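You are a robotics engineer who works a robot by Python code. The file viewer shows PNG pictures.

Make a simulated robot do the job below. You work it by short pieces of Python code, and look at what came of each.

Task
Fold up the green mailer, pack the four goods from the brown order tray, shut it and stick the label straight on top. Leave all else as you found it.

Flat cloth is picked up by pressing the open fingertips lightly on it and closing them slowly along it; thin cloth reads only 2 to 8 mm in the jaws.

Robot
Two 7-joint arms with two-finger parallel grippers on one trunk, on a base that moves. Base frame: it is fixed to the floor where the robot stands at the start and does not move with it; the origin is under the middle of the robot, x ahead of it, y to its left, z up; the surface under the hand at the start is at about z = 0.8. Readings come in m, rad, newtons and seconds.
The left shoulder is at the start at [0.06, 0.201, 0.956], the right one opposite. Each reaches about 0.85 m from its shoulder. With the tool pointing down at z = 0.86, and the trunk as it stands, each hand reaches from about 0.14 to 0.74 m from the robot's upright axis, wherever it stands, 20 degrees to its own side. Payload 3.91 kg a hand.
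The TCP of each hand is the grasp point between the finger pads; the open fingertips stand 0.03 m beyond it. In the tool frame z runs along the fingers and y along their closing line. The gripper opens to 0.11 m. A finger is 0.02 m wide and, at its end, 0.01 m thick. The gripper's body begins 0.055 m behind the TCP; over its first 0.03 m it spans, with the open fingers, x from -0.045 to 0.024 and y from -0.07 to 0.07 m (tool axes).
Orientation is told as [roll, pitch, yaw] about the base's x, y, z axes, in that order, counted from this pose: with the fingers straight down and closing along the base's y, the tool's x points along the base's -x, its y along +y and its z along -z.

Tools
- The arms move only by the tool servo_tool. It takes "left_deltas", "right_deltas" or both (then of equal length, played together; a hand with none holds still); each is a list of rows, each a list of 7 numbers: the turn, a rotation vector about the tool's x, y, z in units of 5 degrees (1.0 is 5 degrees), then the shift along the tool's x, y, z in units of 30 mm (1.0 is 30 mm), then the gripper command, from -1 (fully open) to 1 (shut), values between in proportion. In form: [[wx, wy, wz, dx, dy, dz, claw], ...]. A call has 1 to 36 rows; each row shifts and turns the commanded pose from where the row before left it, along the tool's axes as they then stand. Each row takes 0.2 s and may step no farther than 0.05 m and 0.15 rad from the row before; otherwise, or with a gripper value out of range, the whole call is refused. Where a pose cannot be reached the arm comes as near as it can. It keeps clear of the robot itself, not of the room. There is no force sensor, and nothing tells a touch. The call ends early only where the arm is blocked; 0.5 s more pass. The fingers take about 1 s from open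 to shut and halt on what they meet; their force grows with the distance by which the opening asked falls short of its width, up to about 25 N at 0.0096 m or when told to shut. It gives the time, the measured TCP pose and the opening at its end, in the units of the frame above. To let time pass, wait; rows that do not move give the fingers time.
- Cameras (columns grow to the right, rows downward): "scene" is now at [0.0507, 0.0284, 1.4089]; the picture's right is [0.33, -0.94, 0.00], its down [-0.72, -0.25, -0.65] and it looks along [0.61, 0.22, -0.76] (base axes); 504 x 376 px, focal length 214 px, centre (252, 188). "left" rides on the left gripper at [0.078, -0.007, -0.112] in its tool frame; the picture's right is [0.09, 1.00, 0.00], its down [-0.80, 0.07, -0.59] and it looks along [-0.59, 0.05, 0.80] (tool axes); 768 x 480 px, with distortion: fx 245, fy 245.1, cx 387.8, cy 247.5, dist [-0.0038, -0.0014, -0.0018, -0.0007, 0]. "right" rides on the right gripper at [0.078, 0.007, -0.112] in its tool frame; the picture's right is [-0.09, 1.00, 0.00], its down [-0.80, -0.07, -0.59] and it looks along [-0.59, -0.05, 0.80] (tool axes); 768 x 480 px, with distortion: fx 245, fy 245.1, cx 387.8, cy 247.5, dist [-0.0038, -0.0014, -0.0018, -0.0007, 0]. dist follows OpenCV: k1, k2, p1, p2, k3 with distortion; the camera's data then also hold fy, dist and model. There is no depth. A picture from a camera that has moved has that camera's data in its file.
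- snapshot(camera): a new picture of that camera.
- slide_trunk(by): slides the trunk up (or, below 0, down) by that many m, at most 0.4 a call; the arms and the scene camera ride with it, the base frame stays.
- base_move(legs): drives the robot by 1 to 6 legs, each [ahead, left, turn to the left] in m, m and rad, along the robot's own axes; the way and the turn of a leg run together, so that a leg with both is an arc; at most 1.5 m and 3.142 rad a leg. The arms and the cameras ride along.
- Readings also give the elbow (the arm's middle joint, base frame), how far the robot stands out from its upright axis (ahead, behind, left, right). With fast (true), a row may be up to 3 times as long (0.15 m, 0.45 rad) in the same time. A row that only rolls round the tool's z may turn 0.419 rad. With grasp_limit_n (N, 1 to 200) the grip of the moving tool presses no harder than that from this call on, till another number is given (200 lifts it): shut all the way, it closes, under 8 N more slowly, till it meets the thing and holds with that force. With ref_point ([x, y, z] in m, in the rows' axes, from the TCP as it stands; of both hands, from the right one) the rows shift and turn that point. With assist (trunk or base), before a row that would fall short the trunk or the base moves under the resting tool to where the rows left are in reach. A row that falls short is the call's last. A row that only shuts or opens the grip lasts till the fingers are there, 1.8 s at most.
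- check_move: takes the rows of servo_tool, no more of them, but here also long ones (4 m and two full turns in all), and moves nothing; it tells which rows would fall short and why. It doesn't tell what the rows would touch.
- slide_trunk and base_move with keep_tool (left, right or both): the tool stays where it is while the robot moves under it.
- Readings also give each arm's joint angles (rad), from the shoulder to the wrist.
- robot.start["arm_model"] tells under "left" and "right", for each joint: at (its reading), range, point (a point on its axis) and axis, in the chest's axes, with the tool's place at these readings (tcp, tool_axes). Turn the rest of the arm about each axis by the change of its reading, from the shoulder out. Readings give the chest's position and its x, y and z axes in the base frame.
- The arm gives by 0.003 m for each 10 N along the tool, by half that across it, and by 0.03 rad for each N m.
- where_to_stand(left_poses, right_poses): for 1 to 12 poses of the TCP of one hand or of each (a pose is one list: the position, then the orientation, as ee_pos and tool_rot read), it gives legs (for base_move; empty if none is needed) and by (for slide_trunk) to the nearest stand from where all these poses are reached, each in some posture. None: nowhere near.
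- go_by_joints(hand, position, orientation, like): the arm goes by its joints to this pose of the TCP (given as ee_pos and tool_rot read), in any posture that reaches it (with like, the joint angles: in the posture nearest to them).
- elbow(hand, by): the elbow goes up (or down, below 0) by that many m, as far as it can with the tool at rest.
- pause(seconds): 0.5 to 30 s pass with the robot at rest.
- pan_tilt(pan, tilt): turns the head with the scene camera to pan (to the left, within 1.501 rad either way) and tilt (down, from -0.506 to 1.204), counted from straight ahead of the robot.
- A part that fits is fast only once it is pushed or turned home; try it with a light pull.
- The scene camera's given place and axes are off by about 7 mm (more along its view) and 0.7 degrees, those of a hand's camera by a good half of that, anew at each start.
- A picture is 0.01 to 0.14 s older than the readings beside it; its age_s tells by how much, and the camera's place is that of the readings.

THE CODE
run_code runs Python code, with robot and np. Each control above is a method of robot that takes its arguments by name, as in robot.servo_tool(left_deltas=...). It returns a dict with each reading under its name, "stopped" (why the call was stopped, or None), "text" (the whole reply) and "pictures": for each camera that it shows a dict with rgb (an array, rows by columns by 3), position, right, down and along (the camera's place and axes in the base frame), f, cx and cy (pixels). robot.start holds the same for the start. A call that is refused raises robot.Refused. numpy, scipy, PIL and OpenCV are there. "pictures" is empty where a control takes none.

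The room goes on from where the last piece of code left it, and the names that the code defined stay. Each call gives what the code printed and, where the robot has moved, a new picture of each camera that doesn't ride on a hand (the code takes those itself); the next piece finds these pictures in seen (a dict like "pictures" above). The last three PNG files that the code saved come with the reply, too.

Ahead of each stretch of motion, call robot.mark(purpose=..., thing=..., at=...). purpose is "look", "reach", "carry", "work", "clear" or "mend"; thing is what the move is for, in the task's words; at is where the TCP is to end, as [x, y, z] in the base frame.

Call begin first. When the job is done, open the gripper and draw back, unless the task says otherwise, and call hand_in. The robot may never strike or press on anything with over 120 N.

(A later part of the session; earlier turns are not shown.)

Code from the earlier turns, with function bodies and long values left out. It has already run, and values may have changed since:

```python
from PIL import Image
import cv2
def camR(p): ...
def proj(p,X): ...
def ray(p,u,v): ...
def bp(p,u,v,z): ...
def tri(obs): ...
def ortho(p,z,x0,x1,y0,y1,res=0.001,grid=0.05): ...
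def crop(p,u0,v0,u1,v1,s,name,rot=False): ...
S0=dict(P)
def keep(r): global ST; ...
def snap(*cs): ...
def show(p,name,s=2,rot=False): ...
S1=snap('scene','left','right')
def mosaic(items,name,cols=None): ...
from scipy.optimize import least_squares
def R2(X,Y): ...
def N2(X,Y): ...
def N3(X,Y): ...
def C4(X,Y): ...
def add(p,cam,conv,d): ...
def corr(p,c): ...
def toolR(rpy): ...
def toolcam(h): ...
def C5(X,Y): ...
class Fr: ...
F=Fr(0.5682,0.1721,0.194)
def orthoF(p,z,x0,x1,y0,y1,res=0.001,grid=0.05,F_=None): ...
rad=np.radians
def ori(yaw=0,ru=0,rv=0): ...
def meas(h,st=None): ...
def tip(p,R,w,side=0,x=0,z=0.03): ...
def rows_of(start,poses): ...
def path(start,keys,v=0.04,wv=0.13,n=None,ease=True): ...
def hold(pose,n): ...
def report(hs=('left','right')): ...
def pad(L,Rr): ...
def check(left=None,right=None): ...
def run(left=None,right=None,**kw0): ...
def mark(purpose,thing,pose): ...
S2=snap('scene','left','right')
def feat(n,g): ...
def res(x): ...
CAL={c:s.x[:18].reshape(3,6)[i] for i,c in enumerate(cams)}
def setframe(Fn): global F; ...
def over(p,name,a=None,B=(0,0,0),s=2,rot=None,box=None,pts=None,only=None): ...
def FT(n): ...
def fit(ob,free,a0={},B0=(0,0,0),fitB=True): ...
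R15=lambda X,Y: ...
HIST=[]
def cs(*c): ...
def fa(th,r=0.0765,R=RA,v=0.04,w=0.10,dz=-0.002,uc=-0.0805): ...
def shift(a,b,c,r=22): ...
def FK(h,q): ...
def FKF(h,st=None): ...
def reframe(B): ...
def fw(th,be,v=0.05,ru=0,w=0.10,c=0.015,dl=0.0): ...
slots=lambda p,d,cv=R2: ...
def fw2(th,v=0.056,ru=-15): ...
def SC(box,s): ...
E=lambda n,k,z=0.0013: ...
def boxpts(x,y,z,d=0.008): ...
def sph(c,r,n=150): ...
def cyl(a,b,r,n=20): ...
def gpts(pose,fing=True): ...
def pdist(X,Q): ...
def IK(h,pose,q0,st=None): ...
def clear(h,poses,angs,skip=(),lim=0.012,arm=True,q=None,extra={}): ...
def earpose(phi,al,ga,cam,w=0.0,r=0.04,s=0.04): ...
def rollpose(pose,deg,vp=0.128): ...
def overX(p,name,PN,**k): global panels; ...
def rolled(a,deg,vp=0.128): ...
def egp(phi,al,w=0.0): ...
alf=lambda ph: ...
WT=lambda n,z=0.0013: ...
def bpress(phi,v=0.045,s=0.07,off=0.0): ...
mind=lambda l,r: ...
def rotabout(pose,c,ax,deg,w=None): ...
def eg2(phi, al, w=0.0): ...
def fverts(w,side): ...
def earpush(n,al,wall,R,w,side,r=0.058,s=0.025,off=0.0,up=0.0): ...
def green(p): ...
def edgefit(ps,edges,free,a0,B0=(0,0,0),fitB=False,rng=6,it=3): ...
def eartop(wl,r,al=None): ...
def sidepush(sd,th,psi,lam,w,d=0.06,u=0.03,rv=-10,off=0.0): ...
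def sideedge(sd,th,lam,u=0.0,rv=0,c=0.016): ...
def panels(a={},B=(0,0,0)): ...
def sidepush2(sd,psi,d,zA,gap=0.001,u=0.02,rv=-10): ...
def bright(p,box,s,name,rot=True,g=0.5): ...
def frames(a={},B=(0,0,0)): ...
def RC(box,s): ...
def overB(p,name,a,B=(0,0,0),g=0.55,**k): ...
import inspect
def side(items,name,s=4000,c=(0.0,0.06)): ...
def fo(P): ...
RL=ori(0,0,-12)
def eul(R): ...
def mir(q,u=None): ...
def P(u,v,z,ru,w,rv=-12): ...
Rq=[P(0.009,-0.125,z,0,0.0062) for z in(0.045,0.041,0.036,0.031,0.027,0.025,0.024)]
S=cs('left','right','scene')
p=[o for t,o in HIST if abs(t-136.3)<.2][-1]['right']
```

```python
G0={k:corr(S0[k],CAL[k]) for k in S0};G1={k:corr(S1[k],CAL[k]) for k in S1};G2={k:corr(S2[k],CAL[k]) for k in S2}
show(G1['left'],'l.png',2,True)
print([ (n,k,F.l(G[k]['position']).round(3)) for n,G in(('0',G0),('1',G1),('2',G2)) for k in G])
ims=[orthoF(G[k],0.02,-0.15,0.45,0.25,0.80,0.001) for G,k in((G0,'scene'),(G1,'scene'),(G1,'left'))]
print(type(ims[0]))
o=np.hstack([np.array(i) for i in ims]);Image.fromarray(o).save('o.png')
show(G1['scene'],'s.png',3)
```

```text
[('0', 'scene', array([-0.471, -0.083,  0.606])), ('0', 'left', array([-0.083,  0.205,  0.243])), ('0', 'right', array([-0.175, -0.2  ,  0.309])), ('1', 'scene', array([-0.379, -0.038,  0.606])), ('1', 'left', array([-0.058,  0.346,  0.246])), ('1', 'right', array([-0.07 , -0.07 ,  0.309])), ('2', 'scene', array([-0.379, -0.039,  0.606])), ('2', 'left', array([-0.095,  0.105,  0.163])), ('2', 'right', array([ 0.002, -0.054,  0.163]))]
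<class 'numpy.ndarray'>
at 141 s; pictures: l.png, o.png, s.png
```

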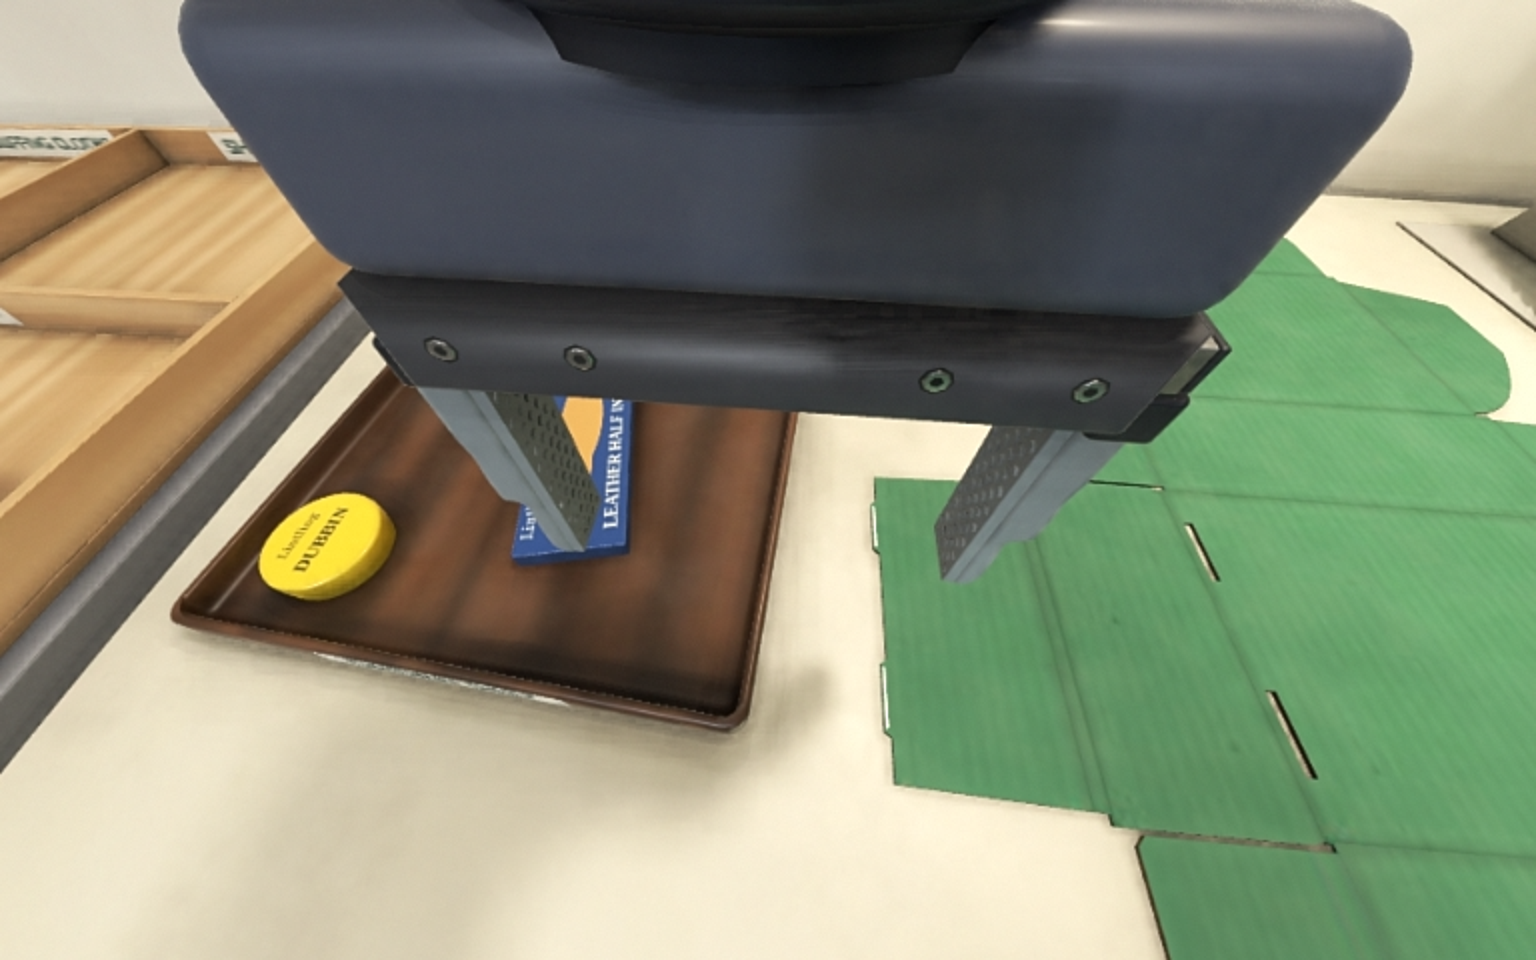

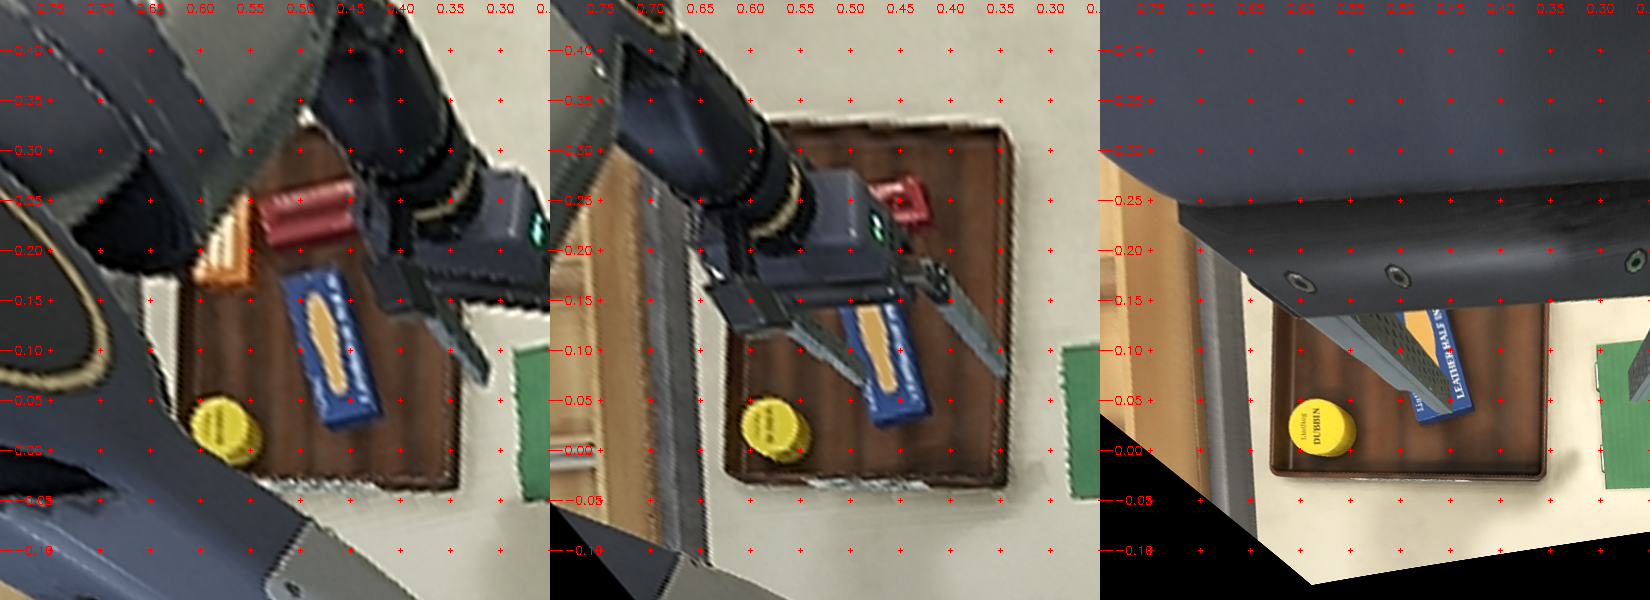

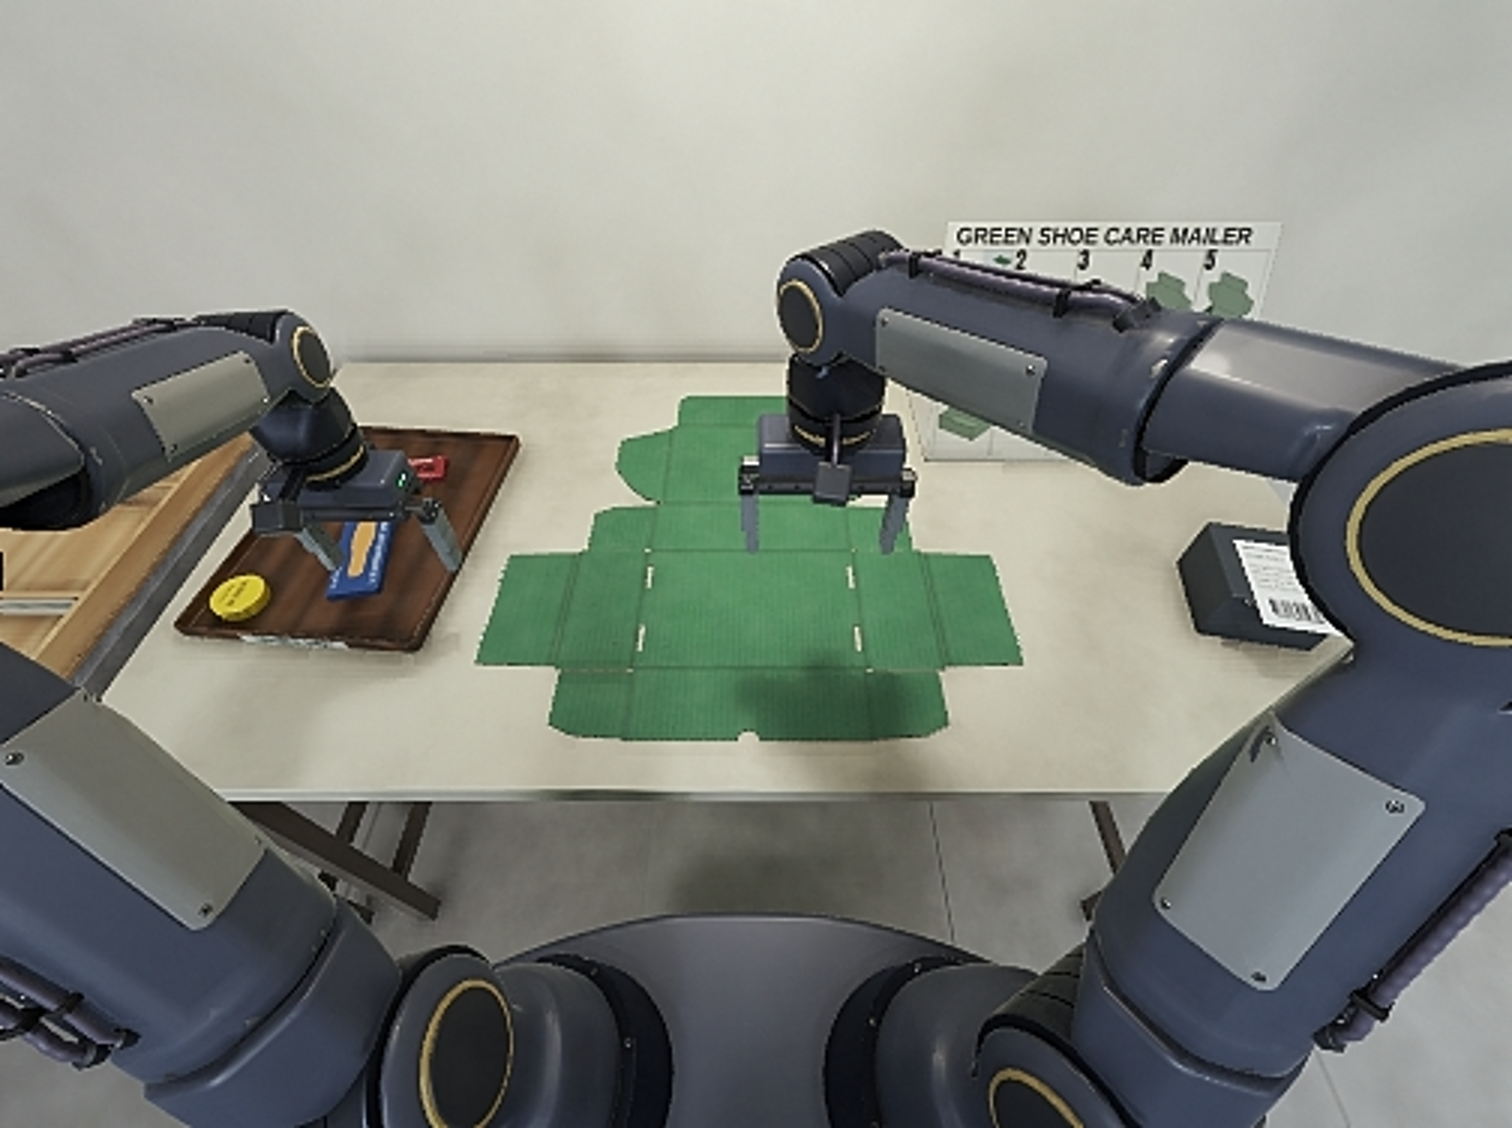

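```python
Lq=[(np.array([0.014,0.1245,z]),RL,0.0066) for z in(0.036,0.033,0.028,0.024,0.021,0.021,0.021)]
mark('work','green mailer: press the top of the left wall home',Lq[-1])
run(Lq,[P(0.009,-0.125,z,0,0.0062) for z in(0.028,0.033,0.036)])
S=cs('right');bright(S['right'],(668,190,768,270),8,'b.png',g=0.6)
Lu=[(np.array([0.014,0.1245,0.036]),RL,0.0066),(np.array([0.014,0.1245,0.04]),RL,0.03)]
Lu+=path(Lu[-1],[(np.array([0.012,0.1245,0.105]),RL,0.045),(np.array([0.005,0.135,0.14]),RL,0.06)],v=0.035)
Ru=[P(0.009,-0.125,0.037,0,0.0062),P(0.009,-0.125,0.041,0,0.03)]
Ru+=path(Ru[-1],[P(0.007,-0.125,0.105,0,0.035),P(0.0,-0.135,0.14,0,0.035)],v=0.035)
mark('clear','green mailer',Lu[-1])
run(Lu,Ru)
S=cs('left','right','scene')
show(S['right'],'r.png',2,True);show(S['left'],'l.png',2,True)
```

```text
t 142.5
left tcp [0.0151 0.1246 0.0359] err mm [ 1.1  0.1 14.9] rot err [0.06 0.14 0.19] w 0.0093/0.0066 q [-0.721, 0.599, -0.618, 1.936, -0.07, 0.559, 0.176]
right tcp [ 0.0102 -0.1244  0.0352] err mm [ 1.2  0.6 -0.8] rot err [0.28 0.66 0.29] w 0.0092/0.0062 q [-1.012, 0.717, -0.906, 1.981, 0.276, 0.576, 0.073]
right cam tcp err [ 1.3 -0.8  0.2]
t 145.0
left tcp [0.0059 0.1356 0.1431] err mm [0.9 0.6 3.1] rot err [-0.11  0.03 -0.13] w 0.0599/0.0600 q [-0.88, 0.358, -0.696, 1.836, -0.183, 0.899, 0.237]
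right tcp [ 0.0022 -0.1348  0.1398] err mm [ 2.2  0.2 -0.2] rot err [ 0.22 -0.09  0.05] w 0.0348/0.0350 q [-1.288, 0.527, -1.159, 1.892, 0.115, 0.878, 0.176]
left cam tcp err [0.4 1.5 1.1]
right cam tcp err [ 0.9 -2.   0.1]
at 145 s; pictures: scene, b.png, r.png, l.png
```

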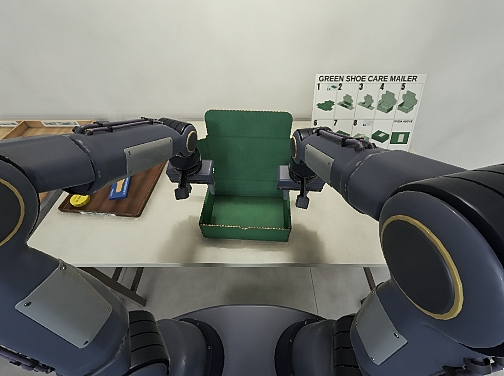

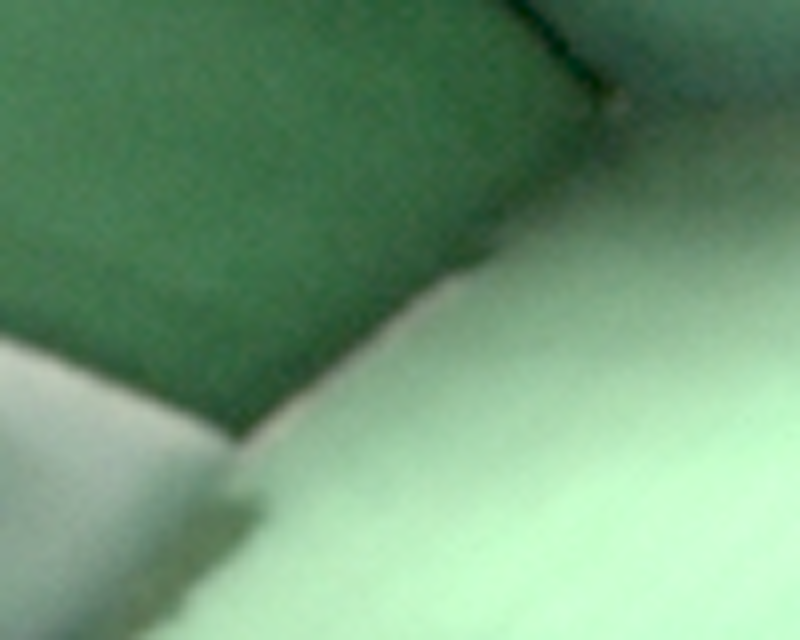

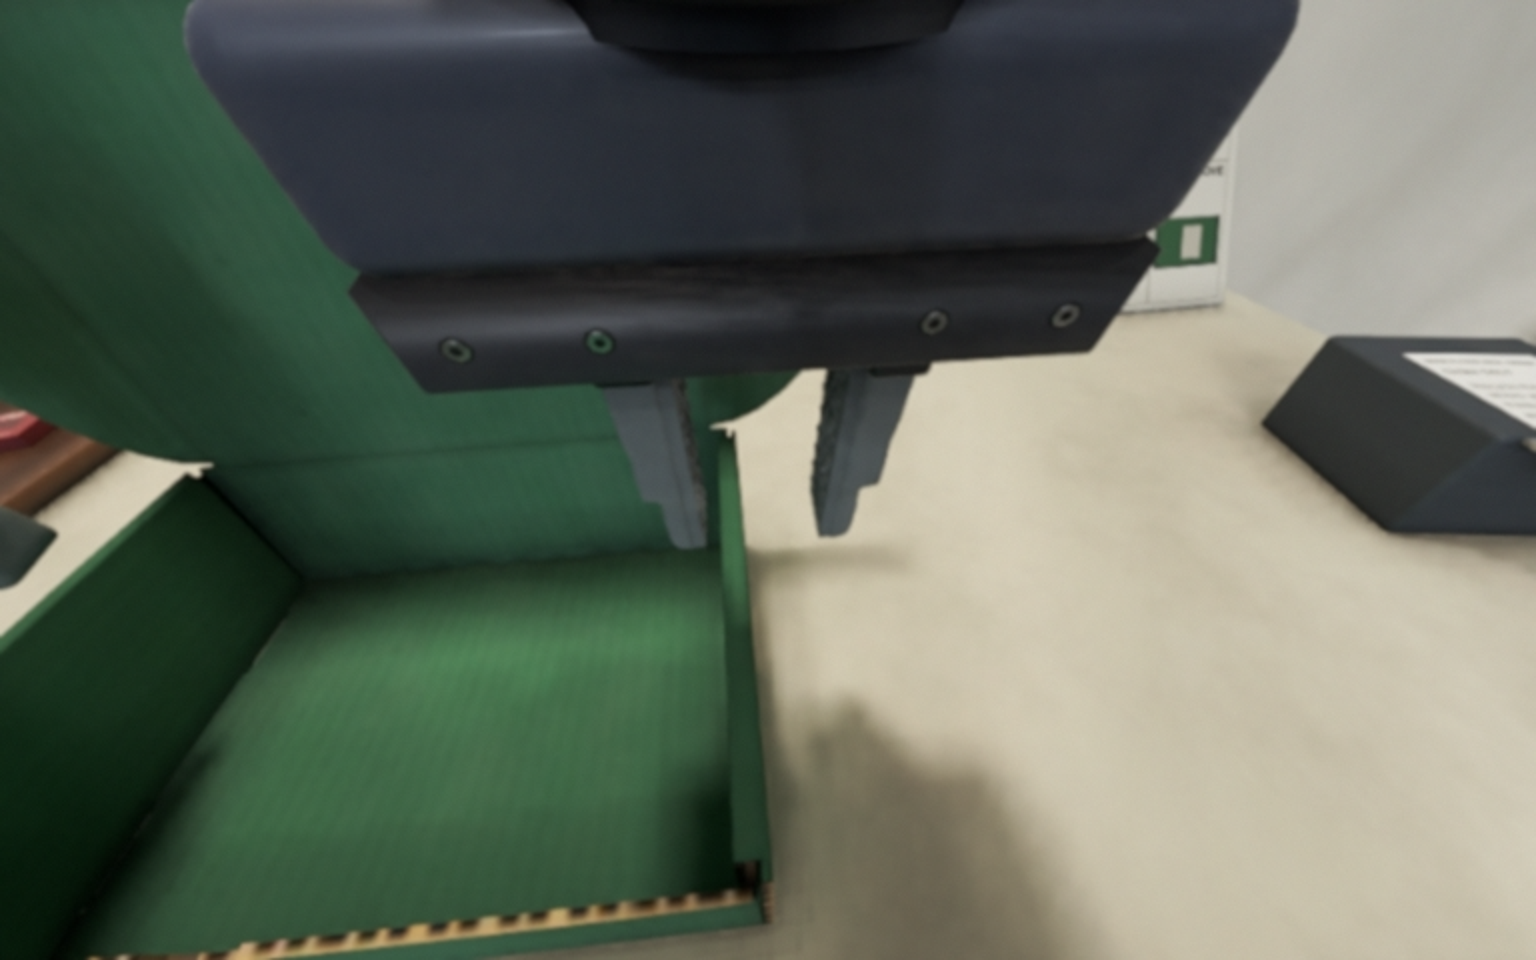

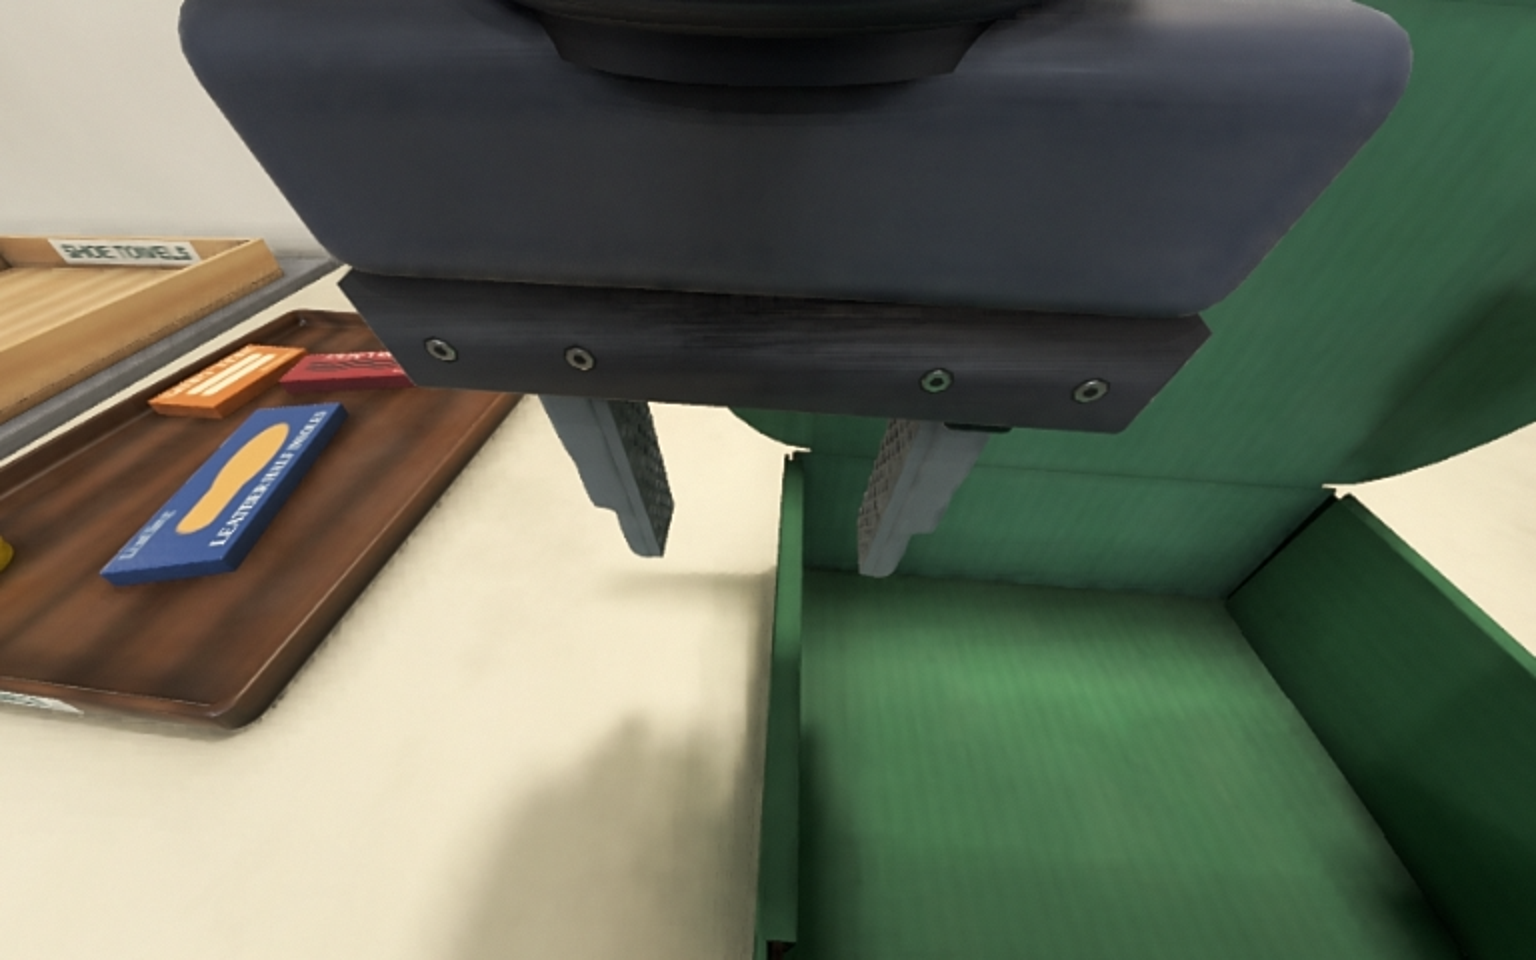

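```python
def br(p,box,s,rot=True,g=0.6):
    u0,v0,u1,v1=box;x=p['rgb'][v0:v1,u0:u1].astype(np.float32)/255;x=(np.clip(x/np.percentile(x,97),0,1)**g*255).astype(np.uint8)
    x=cv2.resize(x,None,fx=s,fy=s,interpolation=cv2.INTER_CUBIC);return x[::-1,::-1] if rot else x
Image.fromarray(np.hstack([br(S['right'],(600,0,750,200),5),br(S['left'],(20,0,170,200),5)])).save('b.png')
S145=S
Ha=lambda t:[o for tt,o in HIST if abs(tt-t)<.15][-1]
crop(S['left'],548,170,768,320,7,'l.png',True)
crop(Ha(119.4)['left'],568,220,768,370,7,'r.png',True)
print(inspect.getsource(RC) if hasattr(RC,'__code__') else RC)
```

```text
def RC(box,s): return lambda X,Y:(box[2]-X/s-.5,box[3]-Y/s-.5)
at 145 s; pictures: b.png, l.png, r.png
```

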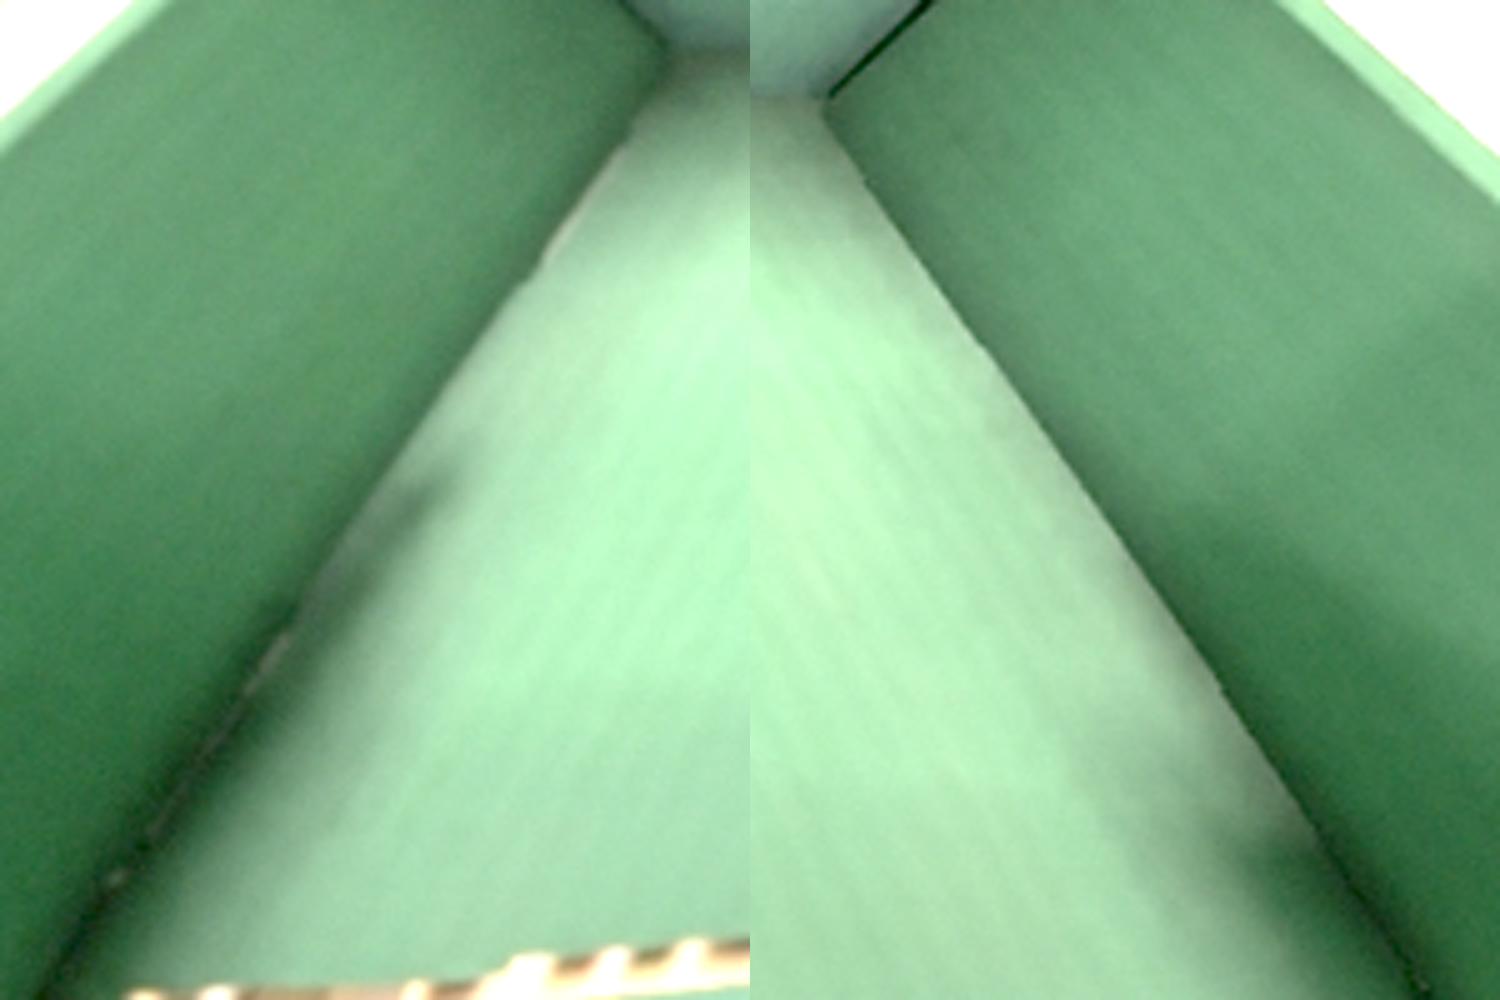

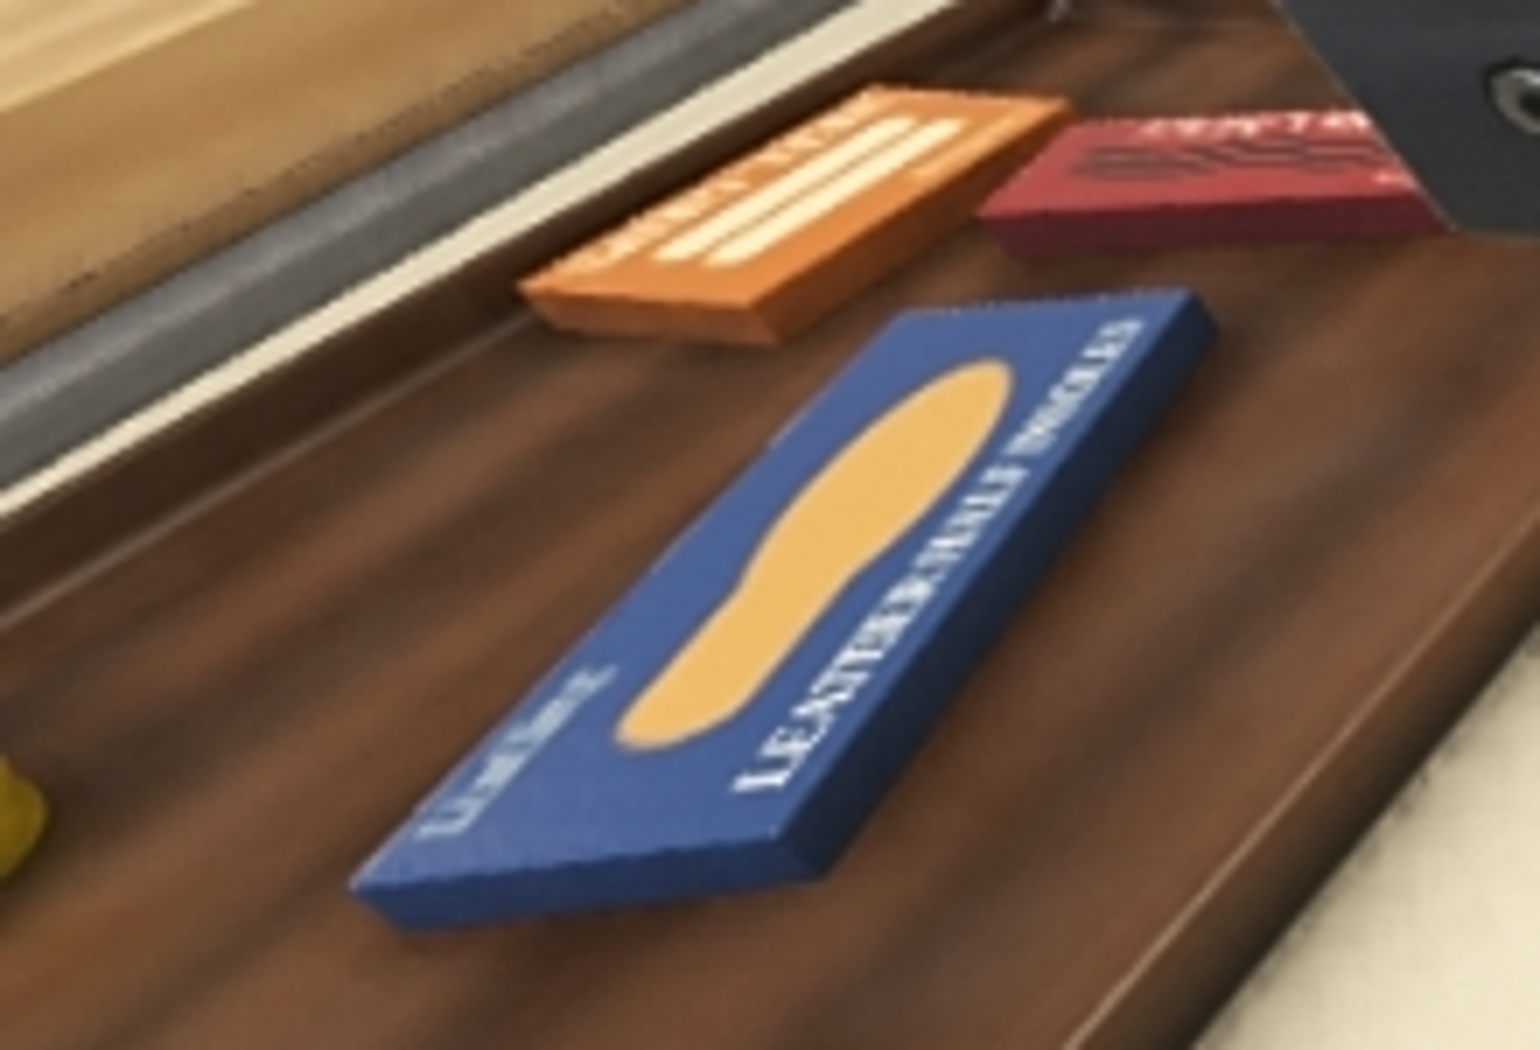

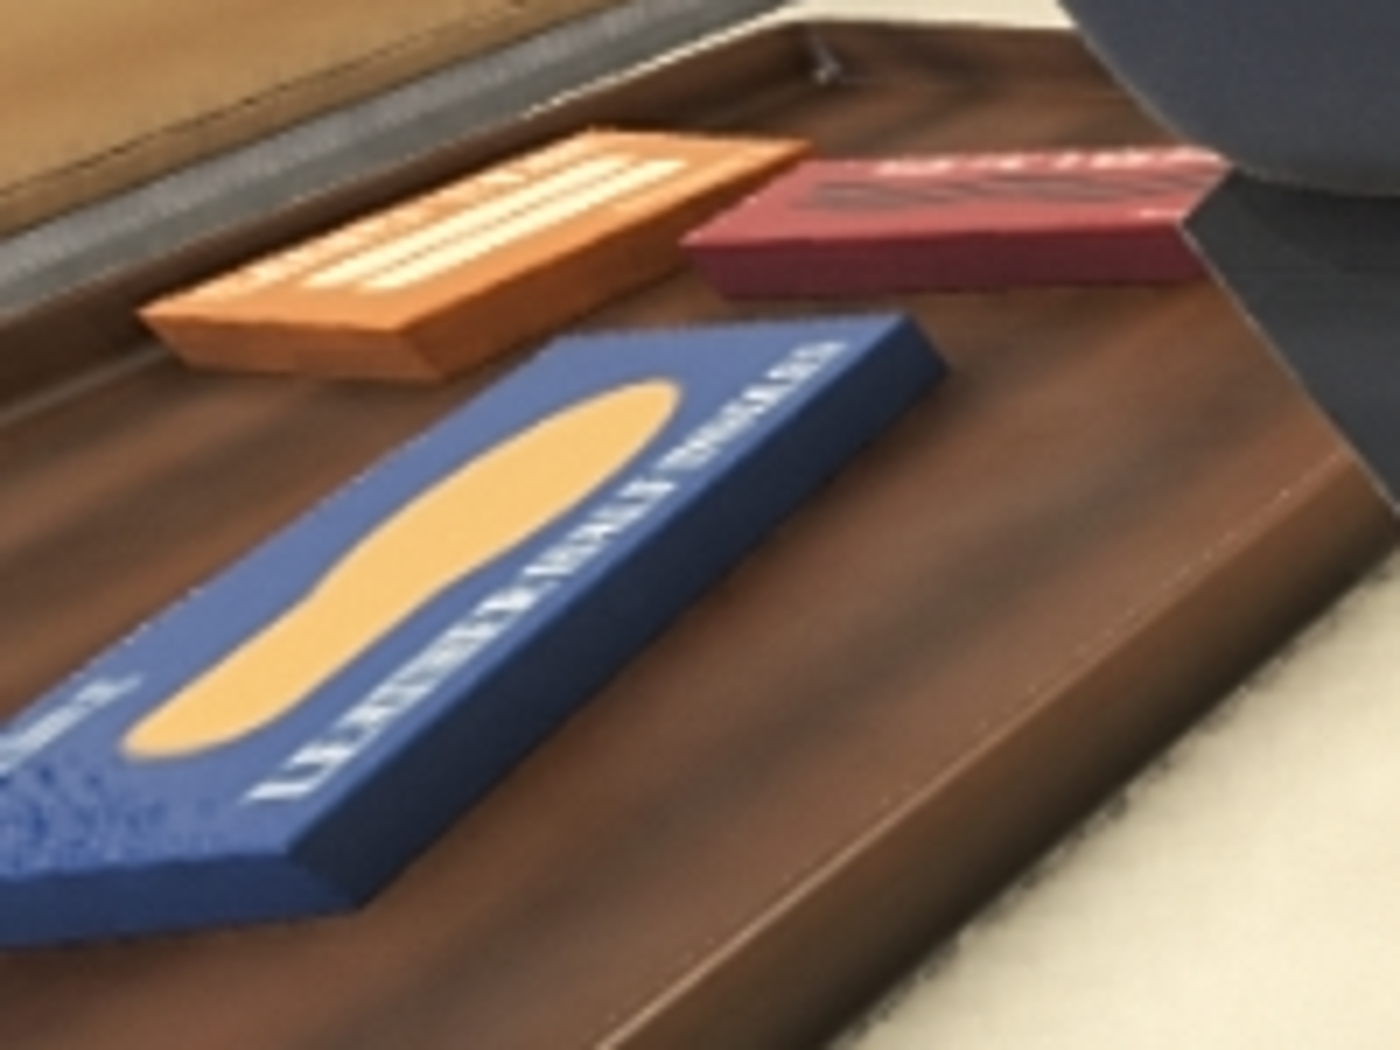

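```python
pa=S145['left'];ca=RC((548,170,768,320),7);pb=Ha(119.4)['left'];cb=RC((568,220,768,370),7);pc=G1['left']
# corner = (end along long axis, side, top)
OB={'blue':[(pa,(-1,1,1),ca(350,885)),(pa,(-1,-1,1),ca(775,838)),(pa,(1,-1,1),ca(1187,290)),(pa,(1,1,1),ca(900,312)),(pa,(-1,-1,0),ca(822,877)),(pa,(1,-1,0),ca(1220,325)),(pa,(-1,1,0),ca(410,930)),
 (pb,(-1,-1,1),cb(290,852)),(pb,(1,-1,1),cb(905,314)),(pb,(1,1,1),cb(560,335)),(pb,(-1,-1,0),cb(357,908)),(pb,(1,-1,0),cb(948,368)),(pc,(-1,1,1),R2(512,557)),(pc,(-1,-1,1),R2(628,545))],
'orange':[(pa,(-1,1,1),ca(518,288)),(pa,(-1,-1,1),ca(755,308)),(pa,(1,-1,1),ca(1068,100)),(pa,(1,1,1),ca(872,87)),(pa,(-1,-1,0),ca(778,345)),(pa,(-1,1,0),ca(555,332)),
 (pb,(-1,1,1),cb(138,315)),(pb,(-1,-1,1),cb(400,331)),(pb,(1,-1,1),cb(812,143)),(pb,(1,1,1),cb(593,130)),(pb,(-1,-1,0),cb(440,380)),(pb,(-1,1,0),cb(198,368))],
'red':[(pa,(-1,-1,1),ca(978,215)),(pa,(-1,1,1),ca(1075,122)),(pa,(-1,-1,0),ca(1012,258)),(pb,(-1,-1,1),cb(682,241)),(pb,(-1,1,1),cb(805,162)),(pb,(-1,-1,0),cb(728,298))]}
def cub(g,c,z0):
    u,v,yaw,Ln,Wd,Hh=g;y=rad(yaw);return np.array([u+c[0]*Ln/2*np.cos(y)-c[1]*Wd/2*np.sin(y),v+c[0]*Ln/2*np.sin(y)+c[1]*Wd/2*np.cos(y),z0+c[2]*Hh])
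GD={'blue':[.105,.467,16,.145,.058,.014],'orange':[.215,.575,0,.11,.05,.014],'red':[.24,.48,-80,.115,.045,.014]}
def fitg(names,z0=None,prior=1.0):
    sc=np.array([.001,.001,1,.001,.001,.001]);g0={n:np.array(GD[n],float) for n in names}
    def un(x): return {n:g0[n]+x[1+6*i:7+6*i]*sc for i,n in enumerate(names)},(z0 if z0 is not None else 0.004+x[0]*.001)
    def r(x):
        g,z=un(x);o=[]
        for n in names:
            for p,c,uv in OB[n]:o+=list(proj(p,F.w(cub(g[n],c,z)))-uv)
        return np.r_[o,x*0.01*prior]
    q=least_squares(r,np.zeros(1+6*len(names)));g,z=un(q.x);print('z0',round(z,4),'rms',np.sqrt((q.fun**2).mean()).round(2))
    for n in names:print(n,g[n].round(4));GD[n]=list(g[n])
    return z
ZT=fitg(['blue','orange','red'])
def overG(p,name,box,s,rot,z0=None,G=None):
    u0,v0,u1,v1=box;im=cv2.resize(p['rgb'][v0:v1,u0:u1],None,fx=s,fy=s,interpolation=cv2.INTER_CUBIC)
    for n,g in (G or GD).items():
        z=ZT if z0 is None else z0
        if len(g)==4: Q=[[g[0]+g[2]/2*np.cos(t),g[1]+g[2]/2*np.sin(t),z+g[3]] for t in np.linspace(0,6.283,32)]
        else: Q=[cub(g,c,z) for c in((-1,-1,1),(-1,1,1),(1,1,1),(1,-1,1))]
        uv=(proj(p,F.w(np.array(Q)))-[u0,v0]+.5)*s-.5
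        if np.isfinite(uv).all():cv2.polylines(im,[np.round(uv*8).astype(np.int32)],True,(0,255,255),1,cv2.LINE_AA,3)
    im=Image.fromarray(im);(im.rotate(180) if rot else im).save(name)
GD['tin']=[0.022,0.583,0.058,0.02]
overG(G0['scene'],'s.png',(90,140,230,270),8,False);overG(S['scene'],'b.png',(40,140,190,230),9,False);overG(pc,'l.png',(380,100,700,300),4,True)
```

```text
z0 0.006 rms 0.44
blue [ 0.1087  0.4756 15.7628  0.1469  0.0566  0.0106]
orange [0.2154 0.5826 0.0395 0.0888 0.0533 0.0106]
red [  0.2403   0.4818 -76.3509   0.1158   0.04     0.0125]
at 145 s; pictures: s.png, b.png, l.png
```

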